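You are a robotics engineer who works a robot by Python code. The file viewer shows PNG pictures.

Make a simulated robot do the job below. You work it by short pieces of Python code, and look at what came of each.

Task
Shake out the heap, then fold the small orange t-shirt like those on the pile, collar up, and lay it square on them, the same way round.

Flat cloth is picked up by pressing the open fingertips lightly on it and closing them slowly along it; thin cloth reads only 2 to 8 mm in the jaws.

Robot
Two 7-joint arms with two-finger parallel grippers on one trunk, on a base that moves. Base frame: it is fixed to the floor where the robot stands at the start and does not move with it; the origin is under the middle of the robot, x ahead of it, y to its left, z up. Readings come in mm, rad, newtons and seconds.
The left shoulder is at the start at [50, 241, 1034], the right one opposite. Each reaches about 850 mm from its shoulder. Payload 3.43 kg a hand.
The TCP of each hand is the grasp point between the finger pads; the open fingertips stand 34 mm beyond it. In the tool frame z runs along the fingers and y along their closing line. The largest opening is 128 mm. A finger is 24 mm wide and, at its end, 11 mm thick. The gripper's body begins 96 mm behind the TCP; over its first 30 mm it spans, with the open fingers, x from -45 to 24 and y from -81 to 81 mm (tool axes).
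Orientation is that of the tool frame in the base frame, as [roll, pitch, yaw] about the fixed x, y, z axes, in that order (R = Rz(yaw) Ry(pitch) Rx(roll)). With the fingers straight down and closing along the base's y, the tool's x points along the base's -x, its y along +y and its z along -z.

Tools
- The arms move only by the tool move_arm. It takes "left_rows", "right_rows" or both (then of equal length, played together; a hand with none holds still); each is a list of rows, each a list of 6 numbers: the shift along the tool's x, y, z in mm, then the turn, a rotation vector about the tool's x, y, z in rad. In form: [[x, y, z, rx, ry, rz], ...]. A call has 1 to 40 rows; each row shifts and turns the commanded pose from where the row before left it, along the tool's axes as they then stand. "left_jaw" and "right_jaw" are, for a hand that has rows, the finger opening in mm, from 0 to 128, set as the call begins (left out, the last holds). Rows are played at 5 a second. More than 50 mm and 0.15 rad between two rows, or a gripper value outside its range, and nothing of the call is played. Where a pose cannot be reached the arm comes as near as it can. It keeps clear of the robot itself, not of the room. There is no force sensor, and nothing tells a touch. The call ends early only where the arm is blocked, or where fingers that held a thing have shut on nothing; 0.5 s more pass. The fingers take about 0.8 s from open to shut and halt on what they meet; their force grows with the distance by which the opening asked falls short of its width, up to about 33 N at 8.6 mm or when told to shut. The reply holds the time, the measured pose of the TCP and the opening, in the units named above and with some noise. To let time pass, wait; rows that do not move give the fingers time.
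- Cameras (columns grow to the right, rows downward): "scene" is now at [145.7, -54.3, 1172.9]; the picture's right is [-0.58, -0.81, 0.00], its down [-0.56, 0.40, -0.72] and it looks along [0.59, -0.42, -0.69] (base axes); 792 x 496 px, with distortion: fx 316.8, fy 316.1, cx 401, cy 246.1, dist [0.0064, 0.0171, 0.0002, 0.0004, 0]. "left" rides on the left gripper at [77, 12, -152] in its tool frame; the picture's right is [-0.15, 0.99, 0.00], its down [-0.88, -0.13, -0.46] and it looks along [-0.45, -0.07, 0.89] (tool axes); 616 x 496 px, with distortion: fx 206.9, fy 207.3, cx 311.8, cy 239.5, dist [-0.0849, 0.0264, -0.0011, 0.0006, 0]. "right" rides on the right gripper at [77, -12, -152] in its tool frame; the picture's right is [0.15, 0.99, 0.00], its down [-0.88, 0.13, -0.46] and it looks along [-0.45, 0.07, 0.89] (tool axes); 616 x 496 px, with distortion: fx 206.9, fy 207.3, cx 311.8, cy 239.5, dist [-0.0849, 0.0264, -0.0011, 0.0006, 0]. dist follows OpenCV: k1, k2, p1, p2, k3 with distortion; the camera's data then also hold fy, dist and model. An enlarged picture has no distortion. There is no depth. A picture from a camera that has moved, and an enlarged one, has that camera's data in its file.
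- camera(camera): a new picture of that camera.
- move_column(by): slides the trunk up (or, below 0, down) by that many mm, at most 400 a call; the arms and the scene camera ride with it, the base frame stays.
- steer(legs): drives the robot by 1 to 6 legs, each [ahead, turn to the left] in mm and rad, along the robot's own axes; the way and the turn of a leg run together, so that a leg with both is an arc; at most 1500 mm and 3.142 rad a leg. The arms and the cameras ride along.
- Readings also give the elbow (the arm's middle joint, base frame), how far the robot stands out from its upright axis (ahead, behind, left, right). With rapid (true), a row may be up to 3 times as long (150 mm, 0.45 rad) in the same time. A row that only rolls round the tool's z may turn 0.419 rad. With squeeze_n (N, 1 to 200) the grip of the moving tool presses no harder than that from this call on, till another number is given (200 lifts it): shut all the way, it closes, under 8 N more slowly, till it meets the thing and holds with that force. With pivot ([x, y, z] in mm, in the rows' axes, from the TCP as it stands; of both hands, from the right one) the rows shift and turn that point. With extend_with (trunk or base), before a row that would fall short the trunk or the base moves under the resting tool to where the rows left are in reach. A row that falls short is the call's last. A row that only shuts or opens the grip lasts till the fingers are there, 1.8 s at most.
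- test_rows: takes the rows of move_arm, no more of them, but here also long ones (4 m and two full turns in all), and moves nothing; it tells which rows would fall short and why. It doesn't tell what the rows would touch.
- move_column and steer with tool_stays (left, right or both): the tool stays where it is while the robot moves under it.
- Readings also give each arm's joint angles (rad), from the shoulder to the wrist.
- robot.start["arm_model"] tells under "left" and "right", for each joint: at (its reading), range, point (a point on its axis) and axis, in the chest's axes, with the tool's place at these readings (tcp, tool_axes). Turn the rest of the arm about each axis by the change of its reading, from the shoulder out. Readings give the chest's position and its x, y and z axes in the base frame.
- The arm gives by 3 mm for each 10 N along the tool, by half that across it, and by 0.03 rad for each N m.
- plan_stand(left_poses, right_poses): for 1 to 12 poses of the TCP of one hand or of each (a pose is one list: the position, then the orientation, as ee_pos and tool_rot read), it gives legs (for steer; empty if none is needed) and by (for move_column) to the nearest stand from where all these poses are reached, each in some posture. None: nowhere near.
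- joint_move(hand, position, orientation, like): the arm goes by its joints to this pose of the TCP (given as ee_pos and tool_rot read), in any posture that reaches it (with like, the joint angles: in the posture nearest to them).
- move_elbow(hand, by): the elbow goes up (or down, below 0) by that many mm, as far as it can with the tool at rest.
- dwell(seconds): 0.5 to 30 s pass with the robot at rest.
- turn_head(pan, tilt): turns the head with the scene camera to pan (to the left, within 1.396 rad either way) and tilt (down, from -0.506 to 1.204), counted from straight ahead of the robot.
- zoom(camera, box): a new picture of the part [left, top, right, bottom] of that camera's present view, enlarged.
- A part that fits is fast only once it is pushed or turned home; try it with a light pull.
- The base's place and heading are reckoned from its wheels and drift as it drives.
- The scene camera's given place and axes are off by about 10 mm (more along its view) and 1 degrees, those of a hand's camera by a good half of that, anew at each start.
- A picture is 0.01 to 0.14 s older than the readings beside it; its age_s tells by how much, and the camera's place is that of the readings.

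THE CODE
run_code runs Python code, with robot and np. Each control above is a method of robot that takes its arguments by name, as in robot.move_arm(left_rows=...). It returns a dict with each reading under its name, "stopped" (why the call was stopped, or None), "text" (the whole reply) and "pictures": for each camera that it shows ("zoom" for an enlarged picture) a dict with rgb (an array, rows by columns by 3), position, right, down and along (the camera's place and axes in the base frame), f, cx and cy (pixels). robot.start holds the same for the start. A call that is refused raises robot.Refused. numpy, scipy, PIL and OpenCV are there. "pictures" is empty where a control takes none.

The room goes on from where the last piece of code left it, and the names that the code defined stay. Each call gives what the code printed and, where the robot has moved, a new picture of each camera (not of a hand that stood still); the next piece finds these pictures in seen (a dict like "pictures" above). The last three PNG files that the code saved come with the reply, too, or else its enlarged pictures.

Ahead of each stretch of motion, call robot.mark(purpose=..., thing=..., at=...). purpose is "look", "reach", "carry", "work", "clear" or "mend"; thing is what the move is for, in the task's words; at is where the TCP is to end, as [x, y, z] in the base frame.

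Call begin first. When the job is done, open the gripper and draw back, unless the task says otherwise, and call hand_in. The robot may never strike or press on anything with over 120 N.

Request:
begin()

```text
The code runs in /workdir/runs/start0.
time_s: 0.0
left_ee_pos: [440.4, 14.4, 1116.3]
left_tool_rot: [3.142, 0.002, 3.142]
left_finger_gap: 128.0
left_joint angles: [2.466, 0.033, -1.981, 1.018, 2.501, -1.789, 0.897]
left_elbow: [250.0, 233.0, 1271.0]
right_ee_pos: [313.8, -309.3, 1092.7]
right_tool_rot: [3.142, 0.002, 3.14]
right_finger_gap: 128.0
right_joint angles: [0.024, 2.339, 0.534, 1.841, -0.665, 1.759, -2.567]
right_elbow: [62.0, -457.0, 1257.0]
trunk travel left (down, up): [-205.0, 196.0]
robot x, y, heading: [-0.9, 0.5, 0.0]
stands out: [490.0, 280.0, 310.0, 530.0]
chest position: [0.0, -0.0, 1033.7]
chest axes: [[1.0, 0.0, 0.0], [0.0, 1.0, 0.0], [0.0, 0.0, 1.0]]
head pan, tilt: [-0.623, 0.763]
at 0 s; pictures: scene, right, left
```

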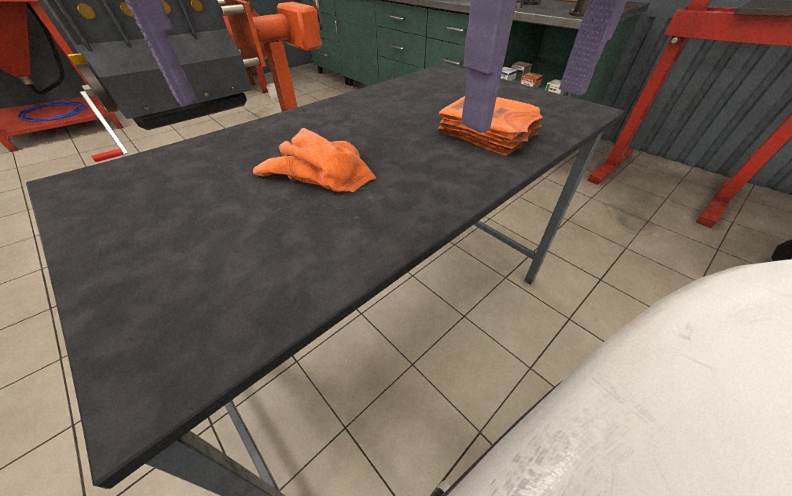

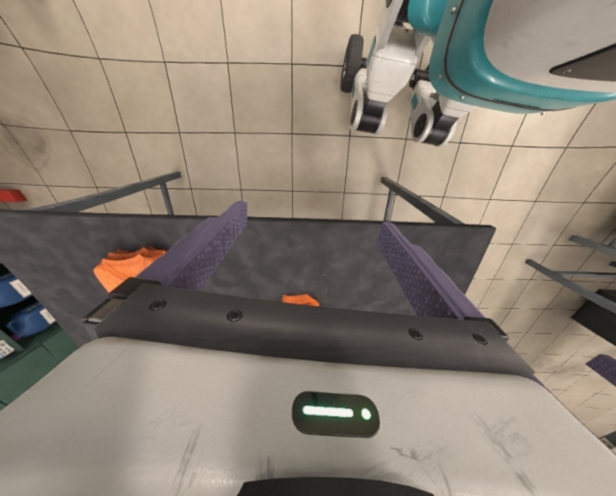

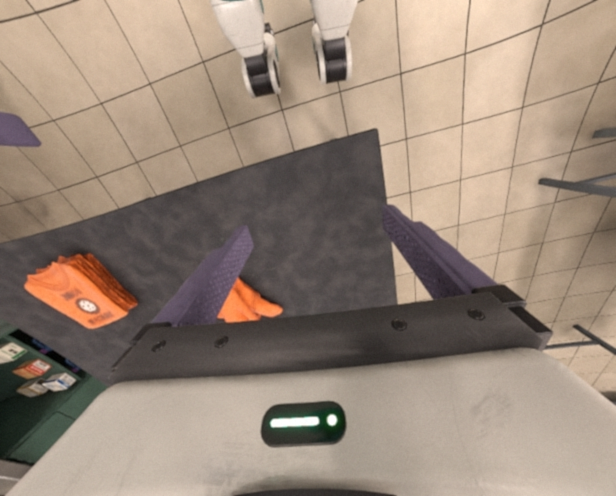

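```python
import json
s=robot.start
for k,v in s.items():
    if k not in('pictures','text'): print(k,v)
for c,p in s['pictures'].items():
    print(c,{k:v for k,v in p.items() if k!='rgb'})
r=robot.zoom(camera='scene',box=[420,70,570,170])
r2=robot.zoom(camera='scene',box=[240,110,390,210])
r3=robot.zoom(camera='left',box=[10,230,160,350])
print({k:v for k,v in r3['pictures']['zoom'].items() if k!='rgb'})
```

```text
stopped None
time_s 0.0
left_ee_pos [440.4, 14.4, 1116.3]
left_tool_rot [3.142, 0.002, 3.142]
left_finger_gap 128.0
left_joint angles [2.466, 0.033, -1.981, 1.018, 2.501, -1.789, 0.897]
left_elbow [250.0, 233.0, 1271.0]
right_ee_pos [313.8, -309.3, 1092.7]
right_tool_rot [3.142, 0.002, 3.14]
right_finger_gap 128.0
right_joint angles [0.024, 2.339, 0.534, 1.841, -0.665, 1.759, -2.567]
right_elbow [62.0, -457.0, 1257.0]
trunk travel left (down, up) [-205.0, 196.0]
robot x, y, heading [-0.9, 0.5, 0.0]
stands out [490.0, 280.0, 310.0, 530.0]
chest position [0.0, -0.0, 1033.7]
chest axes [[1.0, 0.0, 0.0], [0.0, 1.0, 0.0], [0.0, 0.0, 1.0]]
head pan, tilt [-0.623, 0.763]
arm_model {'left': {'at': [2.46685, 0.03316, -1.98095, 1.0177, 2.50036, -1.78966, 0.89727], 'range': [[-1.15192, 2.96706], [-0.40143, 2.56563], [-2.56563, 2.56563], [0.03491, 2.51327], [-2.86234, 2.86234], [-2.00713, 2.00713], [-3.00197, 3.00197]], 'point': [[50.0, 176.8, 0.0], [50.0, 241.2, 0.0], [108.1, 244.2, 72.6], [250.2, 233.1, 237.4], [315.8, 170.1, 274.0], [440.1, 14.6, 318.5], [440.1, 14.5, 263.5]], 'axis': [[0.0, -1.0, 0.0], [-0.7808, 0.0, 0.6247], [-0.6244, -0.0331, -0.7804], [0.7078, 0.3986, -0.5832], [-0.6092, 0.7624, -0.2182], [-0.7812, -0.6243, -0.0007], [-0.0013, 0.0005, 1.0]], 'slides': [False, False, False, False, False, False, False], 'tcp': [440.4, 14.4, 82.5], 'tool_axes': [[-1.0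, -0.0008, -0.0013], [-0.0008, 1.0, -0.0005], [0.0013, -0.0005, -1.0]]}, 'right': {'at': [0.02513, 2.33857, 0.53372, 1.84045, -0.66584, 1.75894, -2.56755], 'range': [[-1.15192, 2.96706], [-0.40143, 2.56563], [-2.56563, 2.56563], [0.03491, 2.51327], [-2.86234, 2.86234], [-2.00713, 2.00713], [-3.00197, 3.00197]], 'point': [[50.0, -176.7, 0.0], [50.0, -241.1, 0.0], [48.4, -308.1, 64.6], [61.6, -457.1, 223.0], [145.1, -418.0, 256.5], [313.4, -309.4, 295.0], [313.5, -309.4, 240.0]], 'axis': [[0.0, -1.0, 0.0], [-0.9997, 0.0, -0.0251], [-0.0174, -0.7194, 0.6943], [-0.5241, 0.598, 0.6064], [0.8254, 0.5322, 0.1885], [-0.5419, 0.8404, -0.0002], [0.0013, 0.0005, -1.0]], 'slides': [False, False, False, False, False, False, False], 'tcp': [313.7, -309.3, 59.0], 'tool_axes': [[-1.0, 0.0014, -0.0013], [0.0014, 1.0, 0.0005], [0.0013, 0.0005, -1.0]]}}
scene {'position': array([ 145.7,  -54.3, 1172.9]), 'right': array([-0.5832, -0.8124,  0.    ]), 'down': array([-0.5612,  0.4029, -0.723 ]), 'along': array([ 0.5873, -0.4216, -0.6909]), 'f': 316.8, 'cx': 401.0, 'cy': 246.1, 'fy': 316.1, 'dist': array([0.0064, 0.0171, 0.0002, 0.0004, 0.    ]), 'model': 'radial', 'age_s': 0.104}
right {'position': array([ 235.6, -321. , 1244.9]), 'right': array([-1.435e-01,  9.896e-01,  8.000e-04]), 'down': array([0.8807, 0.1274, 0.4562]), 'along': array([ 0.4514,  0.0662, -0.8899]), 'f': 206.9, 'cx': 311.8, 'cy': 239.5, 'fy': 207.3, 'dist': array([-0.0849,  0.0264, -0.0011,  0.0006,  0.    ]), 'model': 'radial', 'age_s': 0.125}
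left {'position': array([ 362.6,   25.6, 1269. ]), 'right': array([ 0.147 ,  0.9891, -0.    ]), 'down': array([ 0.8803, -0.1308,  0.456 ]), 'along': array([ 0.4511, -0.0671, -0.8899]), 'f': 206.9, 'cx': 311.8, 'cy': 239.5, 'fy': 207.3, 'dist': array([-0.0849,  0.0264, -0.0011,  0.0006,  0.    ]), 'model': 'radial', 'age_s': 0.104}
{'position': array([ 362.6,   25.6, 1269. ]), 'right': array([ 0.147 ,  0.9891, -0.    ]), 'down': array([ 0.8803, -0.1308,  0.456 ]), 'along': array([ 0.4511, -0.0671, -0.8899]), 'f': 792.0, 'cx': 1222.5, 'cy': 41.0, 'age_s': 0.104}
at 0 s; pictures: 002_zoom.png, 003_zoom.png, 004_zoom.png
```

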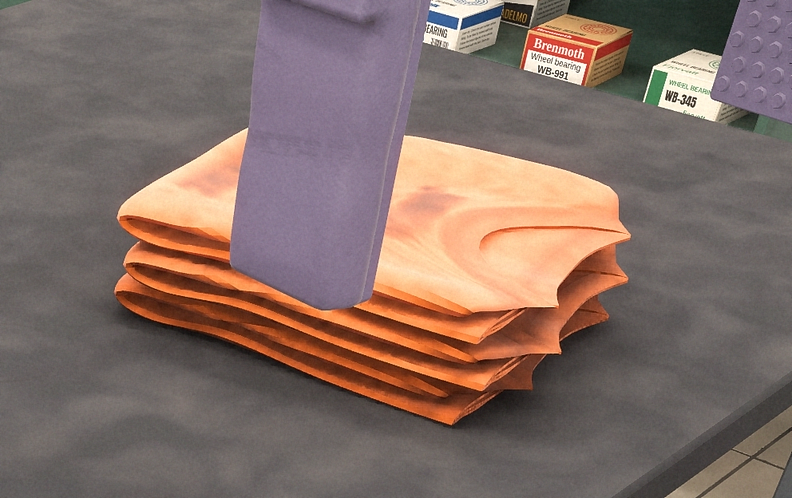

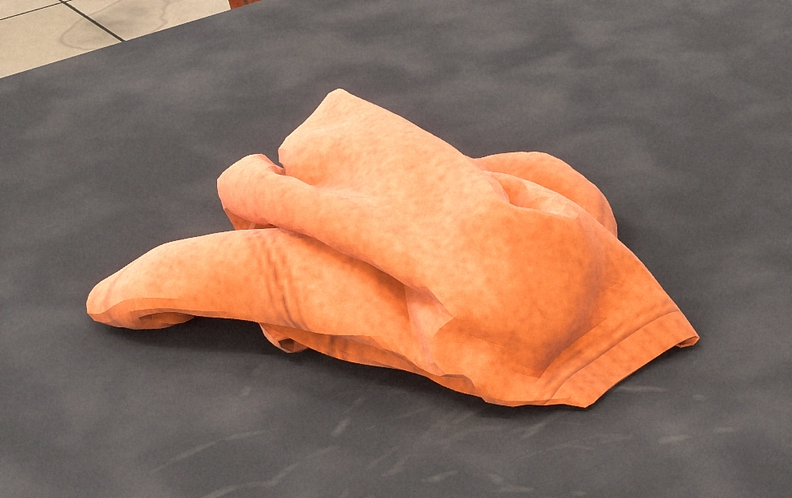

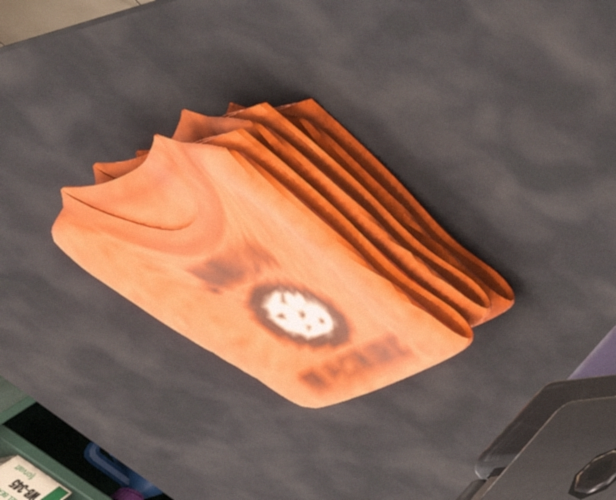

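```python
import cv2
from PIL import Image
from scipy.spatial.transform import Rotation as Rot
def ray(p,u,v):
    f=p['f']; fy=p.get('fy',f)
    if p.get('dist') is not None:
        K=np.array([[f,0,p['cx']],[0,fy,p['cy']],[0,0,1.]])
        xy=cv2.undistortPointsIter(np.array([[[u,v]]],float),K,np.array(p['dist'],float),None,None,(cv2.TERM_CRITERIA_COUNT|cv2.TERM_CRITERIA_EPS,100,1e-9))[0,0]
    else: xy=[(u-p['cx'])/f,(v-p['cy'])/fy]
    d=np.array(p['right'])*xy[0]+np.array(p['down'])*xy[1]+np.array(p['along'])
    return np.array(p['position'],float),d/np.linalg.norm(d)
def onz(p,u,v,z):
    o,d=ray(p,u,v); return o+d*(z-o[2])/d[2]
def tri(*obs):
    A=np.zeros((3,3));b=np.zeros(3);rs=[]
    for p,u,v in obs:
        o,d=ray(p,u,v);M=np.eye(3)-np.outer(d,d);A+=M;b+=M@o;rs.append((o,M))
    x=np.linalg.solve(A,b)
    return x.round(1),[round(float(np.linalg.norm(M@(x-o))),1) for o,M in rs]
def proj(p,X):
    X=np.atleast_2d(np.array(X,float))-p['position']
    c=np.stack([X@p['right'],X@p['down'],X@p['along']],1)
    x=c[:,0]/c[:,2];y=c[:,1]/c[:,2]
    if p.get('dist') is not None:
        k1,k2,p1,p2,k3=p['dist'];r2=x*x+y*y;g=1+k1*r2+k2*r2**2+k3*r2**3
        x,y=x*g+2*p1*x*y+p2*(r2+2*x*x),y*g+p1*(r2+2*y*y)+2*p2*x*y
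    return np.stack([x*p['f']+p['cx'],y*p.get('fy',p['f'])+p['cy']],1)
P=robot.start['pictures'];S,L,R=P['scene'],P['left'],P['right']
print(tri((S,94,484),(L,377,129),(R,495,226)))
zs=r['pictures']['zoom'];zh=r2['pictures']['zoom'];zl=r3['pictures']['zoom']
print('collar pts',tri((zs,557,305),(zl,156,135)),tri((zs,630,236),(zl,62,188)))
print('pile bottom corner',tri((zs,452,424),(zl,311,98)))
print('pile top far corner',tri((zs,118,215),(zl,472,338)))
print('heap tip',tri((zh,88,305),(L,282,310)))
for z in (740,760,780):
    print(z,[onz(S,u,v,z).round() for u,v in [(94,484),(27,182),(623,110),(447,66)]])
```

```text
(array([366.5, 150.5, 800.1]), [11.9, 9.0, 7.1])
collar pts (array([ 534.6, -666.6,  869.1]), [8.1, 8.1]) (array([ 561.1, -752.8,  870.9]), [8.0, 8.0])
pile bottom corner (array([ 544.2, -624.9,  820.6]), [8.7, 8.7])
pile top far corner (array([ 723.8, -575.1,  869.3]), [8.7, 8.7])
heap tip (array([ 819.1, -141.1,  816.3]), [7.9, 7.9])
740 [array([404., 169., 740.]), array([1218.,  280.,  740.]), array([  623., -1359.,   740.]), array([ 1413., -1239.,   740.])]
760 [array([392., 159., 760.]), array([1168.,  264.,  760.]), array([  601., -1299.,   760.]), array([ 1355., -1184.,   760.])]
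780 [array([380., 148., 780.]), array([1119.,  249.,  780.]), array([  579., -1239.,   780.]), array([ 1296., -1129.,   780.])]
at 0 s; pictures: none, as the robot has not moved
```

```python
for nm,p,u,v in [('legL',R,386,180),('legR',R,178,174),('legR s',S,529,282),('wheelR',R,368,132),('wheelL',R,432,146),('wheel1',L,262,96),('wheel2',L,335,82)]:
    print(nm,onz(p,u,v,0).round(),onz(p,u,v,80).round())
for u,v in [(432,75),(470,100),(540,112),(610,102)]:
    print((u,v),[onz(R,u,v,z).round() for z in (700,800,900,1000)])
a=robot.zoom(camera='right',box=[320,0,616,200])
print(robot.test_rows(left_rows=[[-200,0,300,0,0,0]])['text'])
```

```text
legL [409. 153.   0.] [398. 123.  80.]
legR [  545. -1090.     0.] [  526. -1040.    80.]
legR s [  584. -1122.     0.] [  554. -1049.    80.]
wheelR [173. -20.   0.] [177. -39.  80.]
wheelL [181. 361.   0.] [185. 317.  80.]
wheel1 [ 134. -205.    0.] [ 148. -190.   80.]
wheel2 [130. 180.   0.] [145. 170.  80.]
(432, 75) [array([ 74., -78., 700.]), array([ 103., -122.,  800.]), array([ 133., -167.,  900.]), array([ 163., -212., 1000.])]
(470, 100) [array([103.,  29., 700.]), array([128., -36., 800.]), array([ 152., -100.,  900.]), array([ 176., -164., 1000.])]
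(540, 112) [array([100., 206., 700.]), array([125., 109., 800.]), array([150.,  12., 900.]), array([ 175.,  -84., 1000.])]
(610, 102) [array([ 70., 339., 700.]), array([100., 218., 800.]), array([131.,  97., 900.]), array([ 161.,  -24., 1000.])]
left hand would fall short: row 1 (row 1: the arm is stretched; short by 44.0 mm and 0.0 rad; no clear posture reaches the last pose from here; it does with the base 100.0 mm ahead and 0.0 to the left; it does with the tool turned by [0.0, -0.524, 0.0] rad about the base axes; with extend_with the robot looks for a place from which the rows are in reach)
at 0 s; pictures: scene, 005_zoom.png
```

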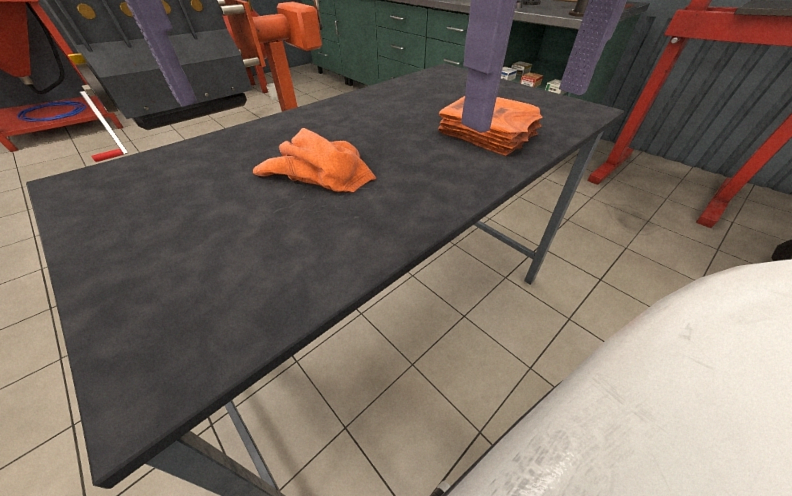

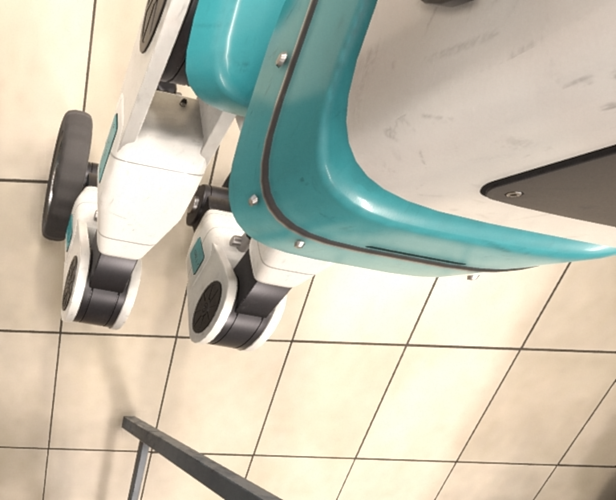

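```python
print('knee',tri((R,368,125),(L,262,90)),tri((R,432,140),(L,335,76)))
for z in (790,800,810):
    print(z)
    print(' S',[onz(S,u,v,z)[:2].round() for u,v in [(94,484),(623,110),(27,182),(447,66)]])
    print(' R',[onz(R,u,v,z)[:2].round() for u,v in [(495,226),(300,219),(100,215)]])
    print(' L',[onz(L,u,v,z)[:2].round() for u,v in [(377,129),(200,181),(30,236)]])
print([onz(S,u,v,820).round() for u,v in [(253,172),(375,179),(353,192),(303,135)]])
```

```text
knee (array([ 179.1, -125.3,  400.5]), [9.2, 9.2]) (array([181.6, 134.6, 395.6]), [3.5, 3.5])
790
 S [array([374., 143.]), array([  568., -1209.]), array([1094.,  241.]), array([ 1267., -1102.])]
 R [array([363., 165.]), array([ 417., -322.]), array([ 475., -817.])]
 L [array([369., 162.]), array([ 416., -246.]), array([ 482., -778.])]
800
 S [array([369., 138.]), array([  557., -1179.]), array([1069.,  233.]), array([ 1237., -1074.])]
 R [array([360., 154.]), array([ 413., -322.]), array([ 470., -806.])]
 L [array([369., 159.]), array([ 415., -241.]), array([ 479., -761.])]
810
 S [array([363., 133.]), array([  546., -1148.]), array([1044.,  226.]), array([ 1208., -1047.])]
 R [array([357., 143.]), array([ 409., -322.]), array([ 464., -796.])]
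 L [array([369., 157.]), array([ 414., -235.]), array([ 477., -744.])]
[array([ 816., -147.,  820.]), array([ 641., -343.,  820.]), array([ 626., -283.,  820.]), array([ 924., -306.,  820.])]
at 0 s; pictures: none, as the robot has not moved
```

```python
from scipy.optimize import fsolve
th2=0.119;rr=140
f=lambda q:[q[1]*np.cos(q[0])+rr*(np.sin(th2)-np.sin(q[0]))-190,q[1]*np.sin(q[0])-rr*(np.cos(th2)-np.cos(q[0]))+360]
t1,s1=fsolve(f,[-1.4,200]);print(t1,s1)
robot.mark(purpose='reach',thing='heap (orange t-shirt)',at=[540,-630,1093])
o=robot.steer(legs=[[0,float(t1)],[float(s1),0],[float(rr*(th2-t1)),float(th2-t1)]])
print(o['text'])
o=robot.turn_head(pan=-0.1,tilt=0.75)
print(o['text'])
```

```text
-1.4273215222523352 243.50976104090012
time_s: 9.2
left_ee_pos: [619.5, -310.8, 1116.0]
left_tool_rot: [3.142, 0.002, -3.032]
left_finger_gap: 128.0
left_joint angles: [2.464, 0.033, -1.977, 1.016, 2.496, -1.791, 0.899]
left_elbow: [407.0, -114.0, 1271.0]
right_ee_pos: [528.8, -646.1, 1092.4]
right_tool_rot: [-3.142, 0.002, -3.033]
right_finger_gap: 128.0
right_joint angles: [0.023, 2.339, 0.534, 1.84, -0.667, 1.758, -2.567]
right_elbow: [294.0, -820.0, 1257.0]
trunk travel left (down, up): [-205.0, 196.0]
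robot x, y, heading: [183.7, -374.0, 0.11]
stands out: [490.0, 280.0, 310.0, 530.0]
chest position: [182.8, -373.0, 1033.7]
chest axes: [[0.9941, 0.1088, 0.0001], [-0.1088, 0.9941, 0.0001], [-0.0001, -0.0001, 1.0]]
head pan, tilt: [-0.623, 0.763]
cut short: leg 3
time_s: 10.5
left_ee_pos: [619.6, -310.6, 1115.8]
left_tool_rot: [3.142, 0.002, -3.032]
left_finger_gap: 128.0
left_joint angles: [2.464, 0.033, -1.977, 1.018, 2.496, -1.791, 0.899]
left_elbow: [407.0, -114.0, 1271.0]
right_ee_pos: [529.1, -645.9, 1092.4]
right_tool_rot: [-3.142, 0.002, -3.033]
right_finger_gap: 128.0
right_joint angles: [0.023, 2.339, 0.534, 1.84, -0.667, 1.758, -2.567]
right_elbow: [295.0, -820.0, 1257.0]
trunk travel left (down, up): [-205.0, 196.0]
robot x, y, heading: [183.8, -374.0, 0.112]
stands out: [490.0, 280.0, 310.0, 530.0]
chest position: [182.9, -372.9, 1033.7]
chest axes: [[0.994, 0.109, 0.0], [-0.109, 0.994, 0.0], [0.0, 0.0, 1.0]]
head pan, tilt: [-0.098, 0.749]
at 11 s; pictures: scene, right, left
```

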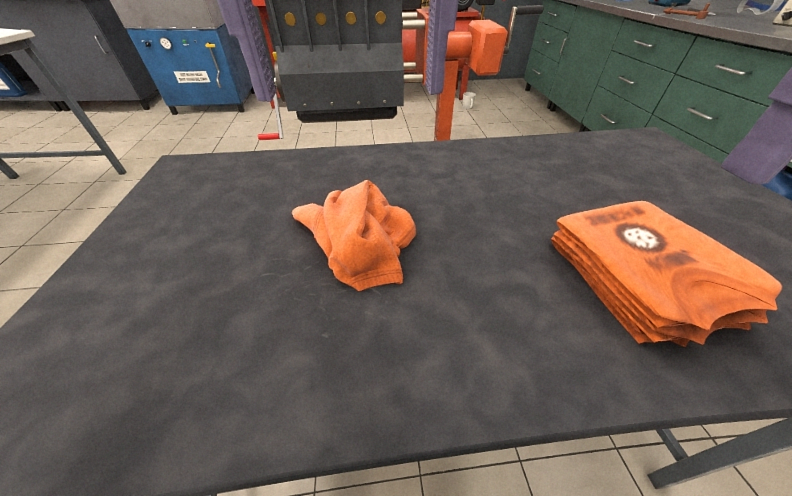

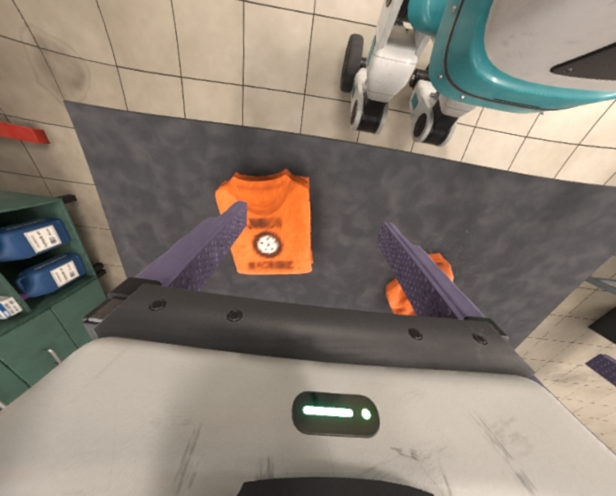

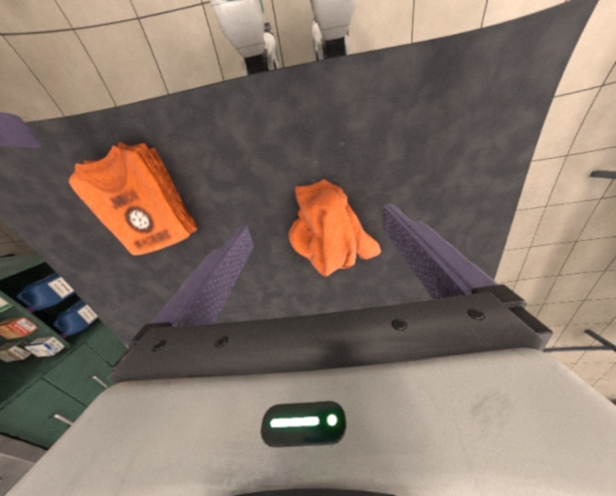

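```python
print(o['stopped'])
V1=dict(seen)
zpS=robot.zoom(camera='scene',box=[535,190,792,355])['pictures']['zoom']
zpR=robot.zoom(camera='right',box=[190,160,340,285])['pictures']['zoom']
zpL=robot.zoom(camera='left',box=[55,135,210,265])['pictures']['zoom']
```

```text
None
at 11 s; pictures: 011_zoom.png, 012_zoom.png, 013_zoom.png
```

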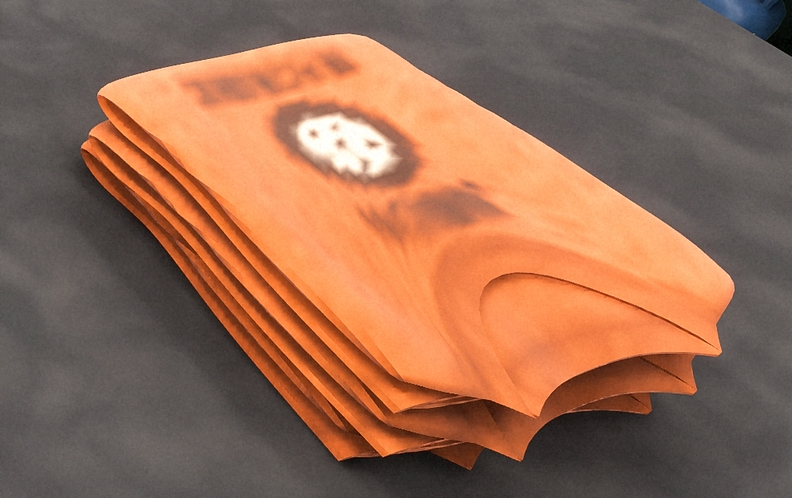

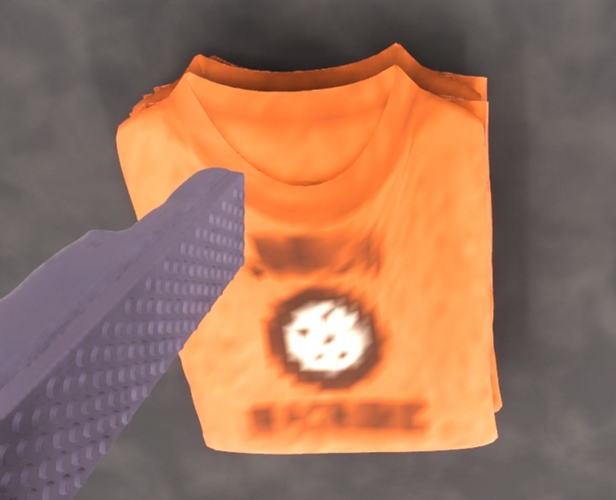

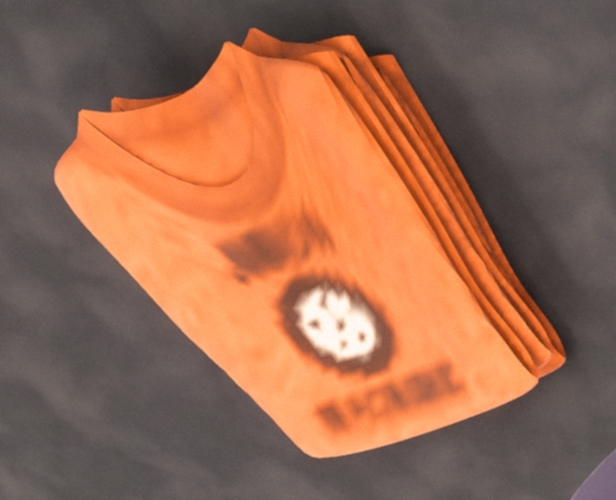

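```python
zhS=robot.zoom(camera='scene',box=[260,172,460,298])['pictures']['zoom']
zhL=robot.zoom(camera='left',box=[270,172,405,282])['pictures']['zoom']
```

```text
at 11 s; pictures: 014_zoom.png, 015_zoom.png
```

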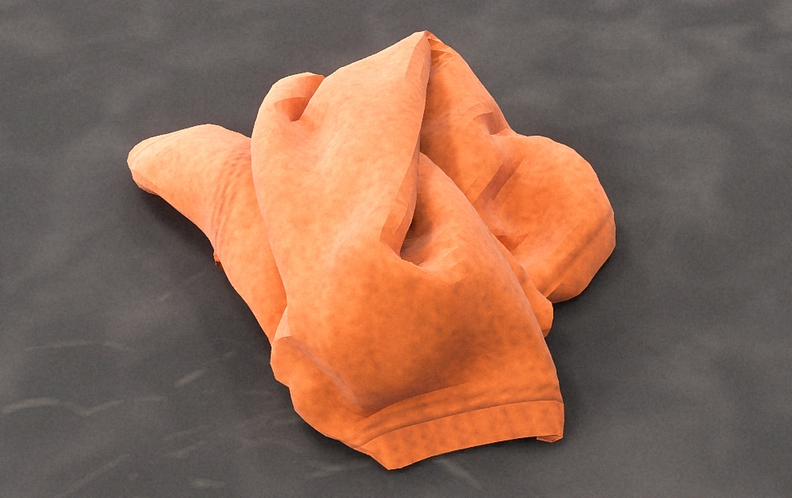

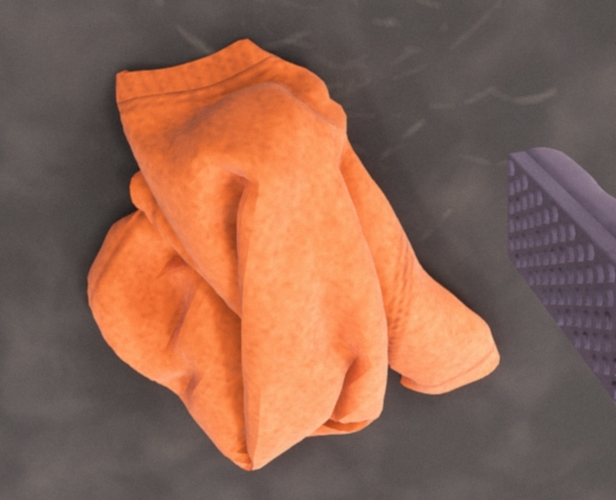

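```python
zf1=robot.zoom(camera='scene',box=[200,20,340,110])['pictures']['zoom']
zf2=robot.zoom(camera='scene',box=[370,20,510,110])['pictures']['zoom']
zf3=robot.zoom(camera='scene',box=[652,110,792,200])['pictures']['zoom']
pts={'cL':[(zpS,536,416),(zpR,397,65),(zpL,228,41)],
'cR':[(zpS,721,352),(zpR,186,72),(zpL,79,110)],
'c2L':[(zpS,521,461),(zpR,397,43),(zpL,252,28)],
'c2R':[(zpS,696,392),(zpR,198,55),(zpL,113,97)],
'logo':[(zpS,349,144),(zpR,327,337),(zpL,335,325)],
'h1':[(zpS,395,413),(zpR,488,101),(zpL,339,52)],
'h2':[(zpS,383,456),(zpR,487,77),(zpL,354,36)],
'h3':[(zpS,339,460),(zpL,392,55)],
'cuffL':[(zhS,389,470),(zhL,247,39)],
'cuffR':[(zhS,563,438),(zhL,117,73)],
'top':[(zhS,426,31),(zhL,252,470)],
'tipL':[(zhS,128,158),(zhL,500,358)]}
for k,v in pts.items(): print(k,tri(*v))
```

```text
cL (array([ 535.2, -689.9,  865.9]), [10.5, 10.2, 7.4])
cR (array([ 563.8, -782.8,  865.4]), [11.3, 11.5, 6.9])
c2L (array([ 529.4, -693.5,  845.3]), [10.3, 10.3, 7.4])
c2R (array([ 559.4, -784.2,  845.4]), [11.2, 11.3, 7.3])
logo (array([ 683.5, -699.7,  867.3]), [9.8, 9.4, 6.0])
h1 (array([ 542. , -645.4,  857.2]), [10.6, 9.7, 8.4])
h2 (array([ 534.9, -648. ,  838.8]), [10.4, 10.1, 7.8])
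h3 (array([ 545.1, -632. ,  835.7]), [6.2, 6.2])
cuffL (array([ 630.2, -292.1,  821.1]), [8.4, 8.4])
cuffR (array([ 642.8, -354.7,  824.2]), [8.4, 8.4])
top (array([ 843.6, -292.4,  872.7]), [6.4, 6.4])
tipL (array([ 805.4, -154.4,  829.3]), [7.6, 7.6])
at 11 s; pictures: 016_zoom.png, 017_zoom.png, 018_zoom.png
```

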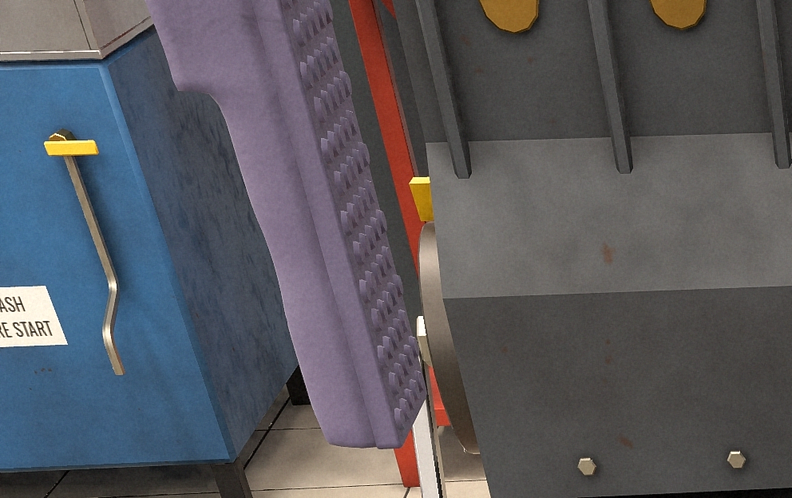

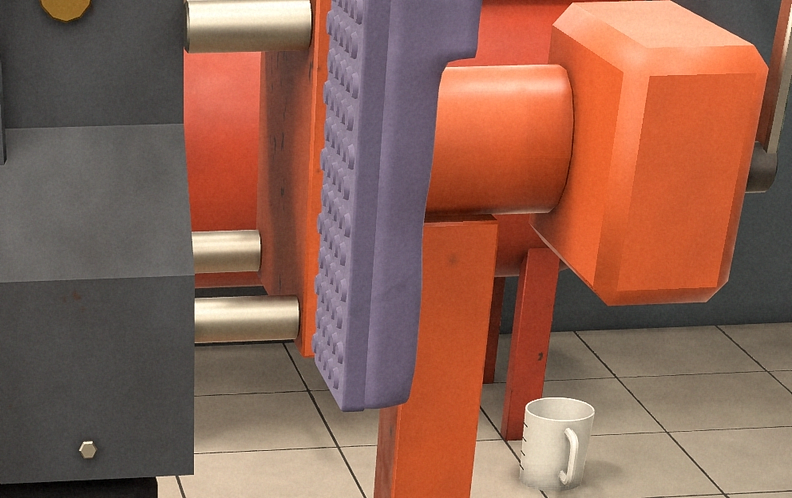

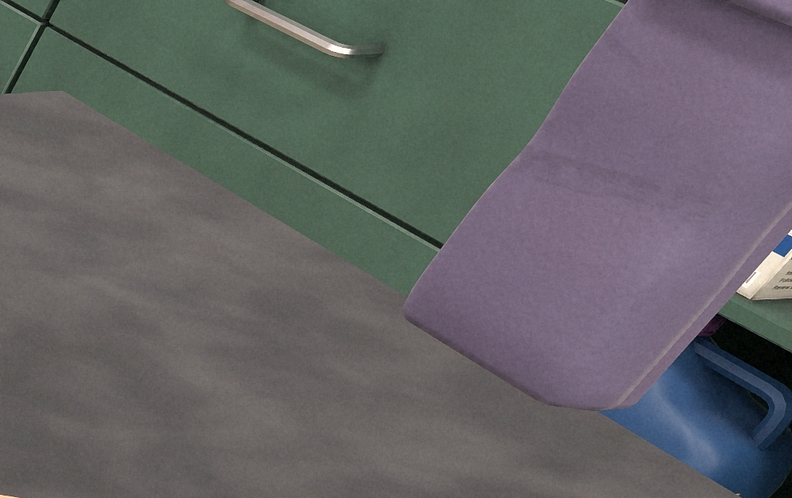

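```python
zg1=robot.zoom(camera='left',box=[215,170,415,290])['pictures']['zoom']
zg2=robot.zoom(camera='right',box=[215,170,415,290])['pictures']['zoom']
def Rtool(o,h): return Rot.from_euler('xyz',o[h+'_tool_rot']).as_matrix()
def toolpt(o,h,p): return np.array(o[h+'_ee_pos'])+Rtool(o,h)@np.array(p,float)
O1=o
for z,h in ((zg1,'left'),(zg2,'right')):
    print(h,proj(z,[toolpt(o,h,[12,-64,34]),toolpt(o,h,[12,64,34]),toolpt(o,h,[-12,-64,34]),toolpt(o,h,[-12,64,34])]).round())
print(proj(zf1,toolpt(o,'left',[12,64,34])),proj(zf2,toolpt(o,'left',[12,-64,34])),proj(zf3,[toolpt(o,'right',[-12,75,34]),toolpt(o,'right',[12,75,34]),toolpt(o,'right',[12,64,34])]))
```

```text
left [[ 98. 226.]
 [497. 169.]
 [118. 291.]
 [497. 240.]]
right [[ 99. 172.]
 [499. 227.]
 [ 99. 243.]
 [479. 292.]]
[[322.82222083 500.71790785]] [[277.18592917 472.09441122]] [[383.18102138 408.40796458]
 [555.97852659 524.3367222 ]
 [645.94879749 518.74318253]]
at 11 s; pictures: 019_zoom.png, 020_zoom.png
```

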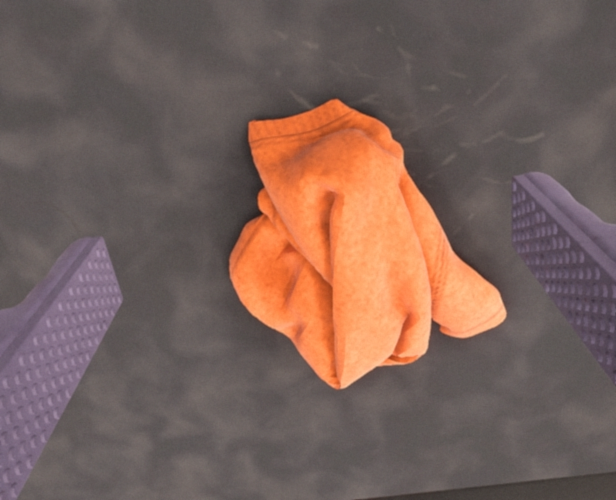

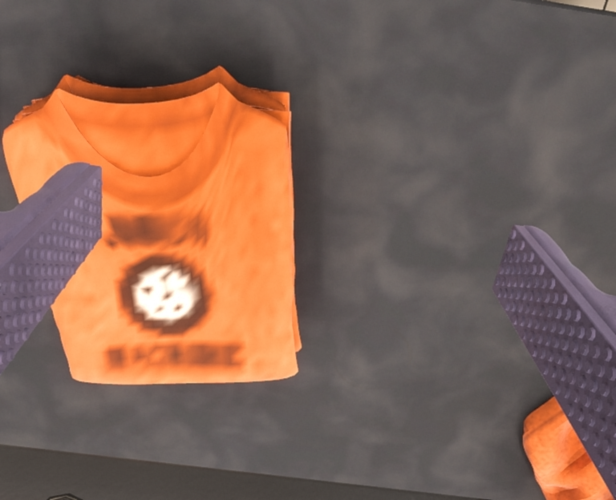

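```python
from scipy.optimize import least_squares
CAL={'scene':np.zeros(6),'left':np.zeros(6),'right':np.zeros(6)}
def fix(p,cam,e=None):
    e=CAL[cam] if e is None else e
    A=np.stack([p['right'],p['down'],p['along']],1).astype(float)
    U,_,Vt=np.linalg.svd(A);A=U@Vt
    q=dict(p);q['position']=np.array(p['position'])+A@e[:3]
    B=A@Rot.from_rotvec(e[3:]).as_matrix()
    q['right'],q['down'],q['along']=B[:,0],B[:,1],B[:,2]
    return q
cam_of={id(zpS):'scene',id(zhS):'scene',id(zpR):'right',id(zpL):'left',id(zhL):'left'}
OBS=[] # name, cam, pic, u, v, sigma(rad), epoch
for k,v in pts.items():
    for p,u,w in v: OBS.append((k,cam_of[id(p)],p,u,w,0.0015 if k not in('logo','top','tipL') else 0.004,1))
for k,c,p,u,w in [('cL','scene',zs,557,305),('cR','scene',zs,630,236),('cL','left',zl,156,135),('cR','left',zl,62,188),('c2L','scene',zs,561,353),('c2R','scene',zs,627,280),('c2L','left',zl,184,110),('c2R','left',zl,94,164),('h1','scene',zs,476,342),('h2','scene',zs,472,392),('h3','scene',zs,452,424),('h3','left',zl,311,98),('h2','left',zl,267,102),('cuffL','scene',zh,586,407),('cuffR','scene',zh,698,339),('top','scene',zh,338,89),('logo','left',zl,299,315)]:
    OBS.append((k,c,p,u,w,0.002 if k not in('logo','top') else 0.005,0))
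for k,c,p,u,w,ep in [('TNL','scene',S,94,484,0),('TNL','left',L,377,129,0),('TNL','right',R,495,226,0),('TNR','scene',S,623,110,0),('TNR','right',V1['right'],64,100,1),('TFL','scene',S,27,182,0),('TFL','scene',V1['scene'],163,155,1),('TFR','scene',S,447,66,0),('TFR','scene',zf3,62,91,1)]:
    OBS.append((k,c,p,u,w,0.005,ep))
KN=[('scene',zf1,401,448,toolpt(O1,'left',[11,64,34]),.004),('scene',zf2,342,412,toolpt(O1,'left',[11,-64,34]),.004),('scene',zf3,405,316,toolpt(O1,'right',[-11,75,34]),.008),
('left',zg1,103,237,toolpt(O1,'left',[12,-64,34]),.005),('left',zg1,513,177,toolpt(O1,'left',[12,64,34]),.005),('left',zg1,123,299,toolpt(O1,'left',[-12,-64,34]),.005),('left',zg1,512,243,toolpt(O1,'left',[-12,64,34]),.005),
('right',zg2,101,167,toolpt(O1,'right',[12,-64,34]),.005),('right',zg2,516,225,toolpt(O1,'right',[12,64,34]),.005),('right',zg2,101,238,toolpt(O1,'right',[-12,-64,34]),.005),('right',zg2,494,288,toolpt(O1,'right',[-12,64,34]),.005)]
def ba(OBS,KN,verbose=True):
    names=sorted({o_[0] for o_ in OBS})
    X0=np.array([tri(*[(o_[2],o_[3],o_[4]) for o_ in OBS if o_[0]==n])[0] for n in names])
    cams=['scene','left','right']
    def res(x):
        E={c:x[6*i:6*i+6] for i,c in enumerate(cams)};od=x[18:21];X=dict(zip(names,x[21:].reshape(-1,3)));r=[]
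        for n,c,p,u,w,sg,ep in OBS:
            Y=X[n]
            if ep==0: Y=Rot.from_rotvec([0,0,od[2]]).apply(Y)+[od[0],od[1],0]
            r+=list((proj(fix(p,c,E[c]),Y)[0]-[u,w])/p['f']/sg)
        for c,p,u,w,Y,sg in KN: r+=list((proj(fix(p,c,E[c]),Y)[0]-[u,w])/p['f']/sg)
        r+=list(E['scene']/[7,7,10,.012,.012,.012])
        for c in cams[1:]: r+=list(E[c]/[4,4,5,.008,.008,.008])
        r+=list(od/[10,10,.02])
        tz=[X[n][2] for n in names if n[0]=='T']
        r+=list((np.array(tz)-np.mean(tz))/1.)
        return np.array(r)
    s=least_squares(res,np.r_[np.zeros(21),X0.ravel()],loss='soft_l1',x_scale='jac')
    for i,c in enumerate(cams): CAL[c]=s.x[6*i:6*i+6]
    X=dict(zip(names,s.x[21:].reshape(-1,3)))
    if verbose:
        print({c:CAL[c].round(4) for c in cams},s.x[18:21].round(3),np.sqrt(np.mean(s.fun**2)),np.abs(s.fun).max())
    return X,s
X,sol=ba(OBS,KN)
B0=np.array([183.8,-374.0,0]);TH=0.112;RW=Rot.from_rotvec([0,0,TH]).as_matrix()
toW=lambda p:(np.array(p,float)-B0)@RW
toB=lambda p:np.array(p,float)@RW.T+B0
for n in X: print(n,X[n].round(1),toW(X[n]).round(1))
print(sol.fun.round(1))
```

```text
{'scene': array([-1.47618e+01,  7.85720e+00, -5.79310e+00, -1.01000e-02,
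        1.27000e-02,  1.59000e-02]), 'left': array([-1.0298e+00, -3.0290e+00,  4.1053e+00, -7.0000e-04, -1.0300e-02,
        1.5000e-03]), 'right': array([-3.2644e+00, -6.3150e-01,  5.9700e+00, -8.2000e-03,  2.0000e-03,
        1.2000e-03])} [2.275 9.418 0.   ] 0.597460101662445 3.3708482424261854
TFL [1055.6  221.1  800.9] [932.8 493.9 800.9]
TFR [ 1185.9 -1048.8   800.9] [ 920.4 -782.5  800.9]
TNL [366.4 143.  800.8] [239.2 493.3 800.8]
TNR [  511.2 -1125.7   800.9] [ 241.3 -783.6  800.9]
c2L [ 527.1 -699.5  831. ] [ 304.7 -361.8  831. ]
c2R [ 556.9 -792.5  831.4] [ 324.  -457.6  831.4]
cL [ 533.1 -695.6  852.5] [ 311.2 -358.6  852.5]
cR [ 561.5 -790.9  852.1] [ 328.7 -456.5  852.1]
cuffL [ 630.2 -288.5  803.6] [453.1  35.1 803.6]
cuffR [ 644.  -353.2  804.3] [459.7 -30.8 804.3]
h1 [ 540.4 -650.1  844. ] [ 323.5 -314.2  844. ]
h2 [ 533.2 -652.6  823.9] [ 316.1 -316.   823.9]
h3 [ 543.3 -651.3  803.2] [ 326.2 -315.8  803.2]
logo [ 683.3 -705.   856.9] [ 459.4 -384.8  856.9]
tipL [ 810.6 -149.7  812.7] [648.  152.9 812.7]
top [ 848.7 -291.9  857.6] [669.9   7.2 857.6]
[-0.   0.2  0.2  0.1 -0.5  0.2  0.7  0.6  0.1  0.8  0.6  0.  -0.1 -0.8
 -0.2 -0.4  0.1 -0.3  0.  -0.2 -0.1 -0.3  0.2 -0.  -0.3 -0.1 -0.3  0.2
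  0.2 -0.3 -1.1  0.   0.  -0.1 -3.4  0.1 -0.2  0.1 -0.1 -0.1  0.4  0.1
  0.4  0.1  0.3 -0.2  0.4 -0.2  0.2 -0.2 -0.2  0.1  0.   0.1  0.2 -0.2
  0.  -0.2 -0.1  0.  -0.1  0.  -0.2  0.3  0.1 -0.2  0.3 -0.1 -0.3  0.1
 -0.4 -0.   0.1 -0.4 -0.  -0.4  0.  -0.  -0.4  1.   2.6 -0.3 -0.4  0.1
 -0.   0.5 -0.3  0.3 -0.3  0.2  0.4 -0.1 -0.3  0.1 -0.4 -0.2  0.4  0.2
 -0.  -0.1  0.6  1.4  0.   0.7 -0.1  0.1 -0.  -0.   0.   0.1 -1.1 -1.2
  0.3  1.   0.1 -0.2 -0.7 -0.2  0.8  0.1  0.3 -0.8 -0.5 -0.4  0.6  0.2
 -0.2  1.5  0.4 -0.4 -0.4 -0.8  0.4  0.2 -0.4  0.4 -2.1  1.1 -0.6 -0.8
  1.1  1.3 -0.3 -0.8  0.8 -0.1 -1.3  0.2 -0.8 -0.2  1.2 -1.   0.3  0.1
  0.2  0.9  0.   0.  -0.  -0.1  0.1]
at 11 s; pictures: none, as the robot has not moved
```

```python
ZT=801.
def ortho(p,cam,z,xr,yr,s=2.0,grid=50):
    q=fix(p,cam)
    xs=np.arange(xr[1],xr[0],-1/s);ys=np.arange(yr[1],yr[0],-1/s)
    Xg,Yg=np.meshgrid(xs,ys,indexing='ij')
    Pw=np.stack([Xg.ravel(),Yg.ravel(),np.full(Xg.size,z)],1)
    Pb=toB(Pw);uv=proj(q,Pb)
    c=(Pb-q['position']);dz=c@q['along'];bad=(dz<=1)|(np.linalg.norm(c,axis=1)>3.0*dz)
    uv[bad]=-10;uv=uv.astype(np.float32).reshape(*Xg.shape,2)
    im=cv2.remap(np.ascontiguousarray(p['rgb']),uv[...,0],uv[...,1],cv2.INTER_CUBIC)
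    if grid:
        ov=im.copy()
        for x in range(int(np.ceil(xr[0]/grid)*grid),int(xr[1])+1,grid):
            r_=int(round((xr[1]-x)*s));cv2.line(ov,(0,r_),(im.shape[1],r_),(0,255,255),1)
        for y in range(int(np.ceil(yr[0]/grid)*grid),int(yr[1])+1,grid):
            c_=int(round((yr[1]-y)*s));cv2.line(ov,(c_,0),(c_,im.shape[0]),(0,255,255),1)
        im=cv2.addWeighted(ov,.35,im,.65,0)
        for x in range(int(np.ceil(xr[0]/grid)*grid),int(xr[1])+1,grid):
            cv2.putText(im,str(x),(2,int((xr[1]-x)*s)-2),0,.4,(255,255,255),1)
        for y in range(int(np.ceil(yr[0]/grid)*grid),int(yr[1])+1,grid):
            cv2.putText(im,str(y),(int((yr[1]-y)*s)+2,11),0,.4,(255,255,255),1)
    return im
def save(im,n): Image.fromarray(im).save(n)
save(np.hstack([ortho(p,c,854,(280,560),(-520,-270),2) for p,c in((zpS,'scene'),(zpR,'right'),(zpL,'left'))]),'pile.png')
```

```text
at 11 s; pictures: pile.png
```

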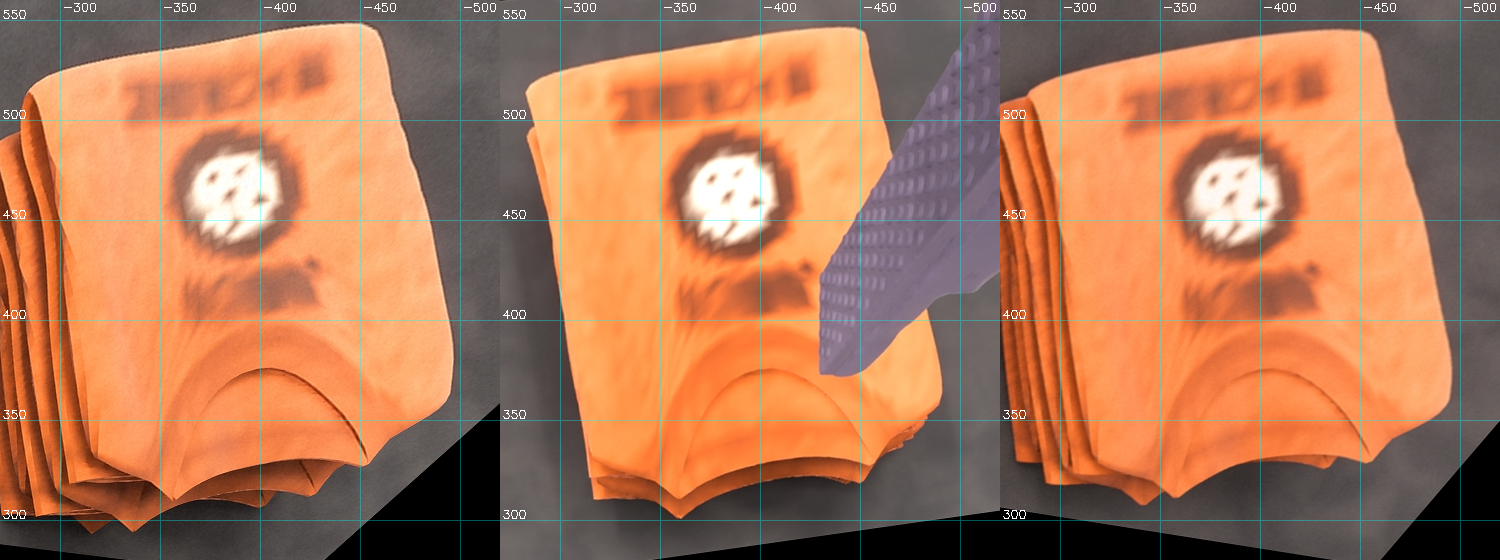

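```python
a=robot.zoom(camera='scene',box=[285,175,375,250])
a=robot.zoom(camera='scene',box=[345,180,435,255])
a=robot.zoom(camera='scene',box=[320,225,420,297])
```

```text
at 11 s; pictures: 021_zoom.png, 022_zoom.png, 023_zoom.png
```

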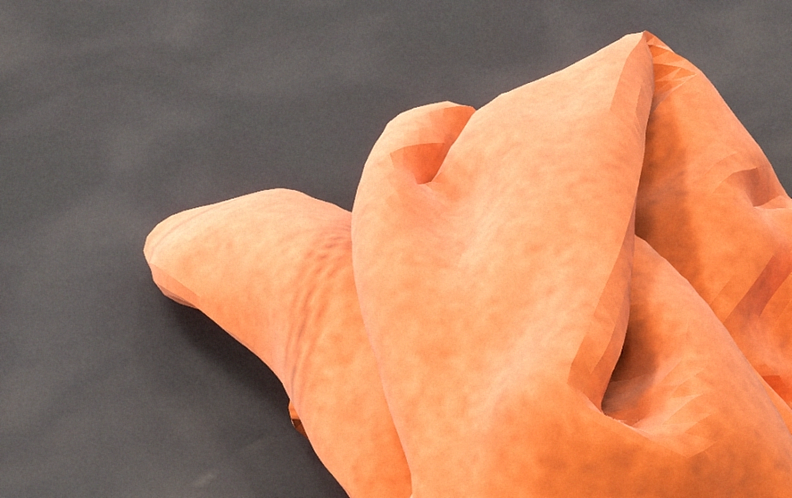

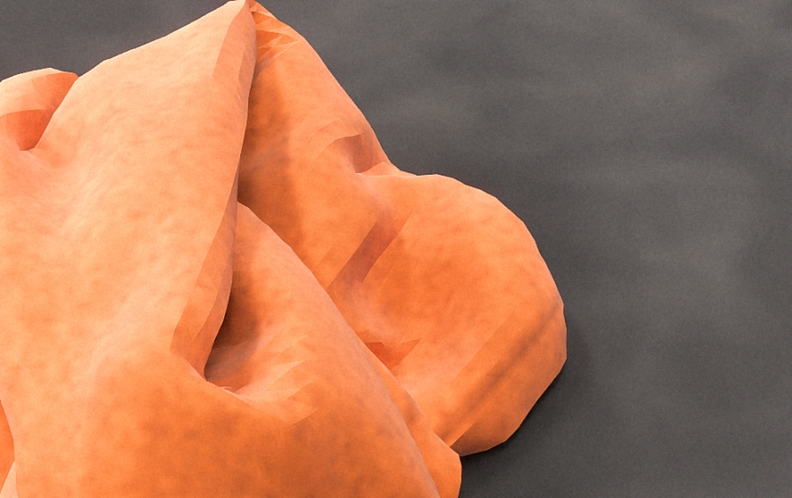

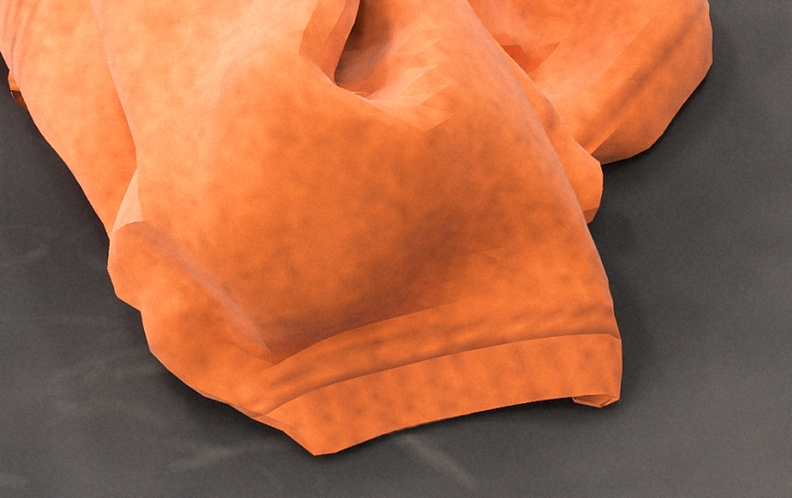

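```python
def T3(*obs):
    x,e=tri(*[(fix(p,c),u,v) for p,c,u,v in obs]);return toW(x).round(1),e
def Z1(p,c,u,v,z): return toW(onz(fix(p,c),u,v,z)).round(1)
for a_,b_ in [((389,470),(247,39)),((352,445),(272,55)),((298,415),(320,75)),((272,372),(343,108)),((288,333),(346,138)),((400,256),(246,180)),((563,438),(117,73)),((548,330),(135,177))]:
    print(T3((zhS,'scene',*a_),(zhL,'left',*b_)))
save(np.hstack([ortho(zhS,'scene',810,(420,720),(-110,180),2),ortho(zhL,'left',810,(420,720),(-110,180),2)]),'heap.png')
```

```text
(array([453.4,  35.1, 803.2]), [0.2, 0.2])
(array([461.1,  47. , 810.3]), [1.2, 1.2])
(array([472.9,  67.4, 816.5]), [0.2, 0.2])
(array([488.3,  76.2, 825. ]), [0.3, 0.3])
(array([501.2,  72.6, 832.2]), [2.7, 2.7])
(array([503. ,  24.7, 865. ]), [0.5, 0.5])
(array([459.5, -30.9, 804.6]), [0.1, 0.1])
(array([512. , -31.2, 810.3]), [0.1, 0.1])
at 11 s; pictures: heap.png
```

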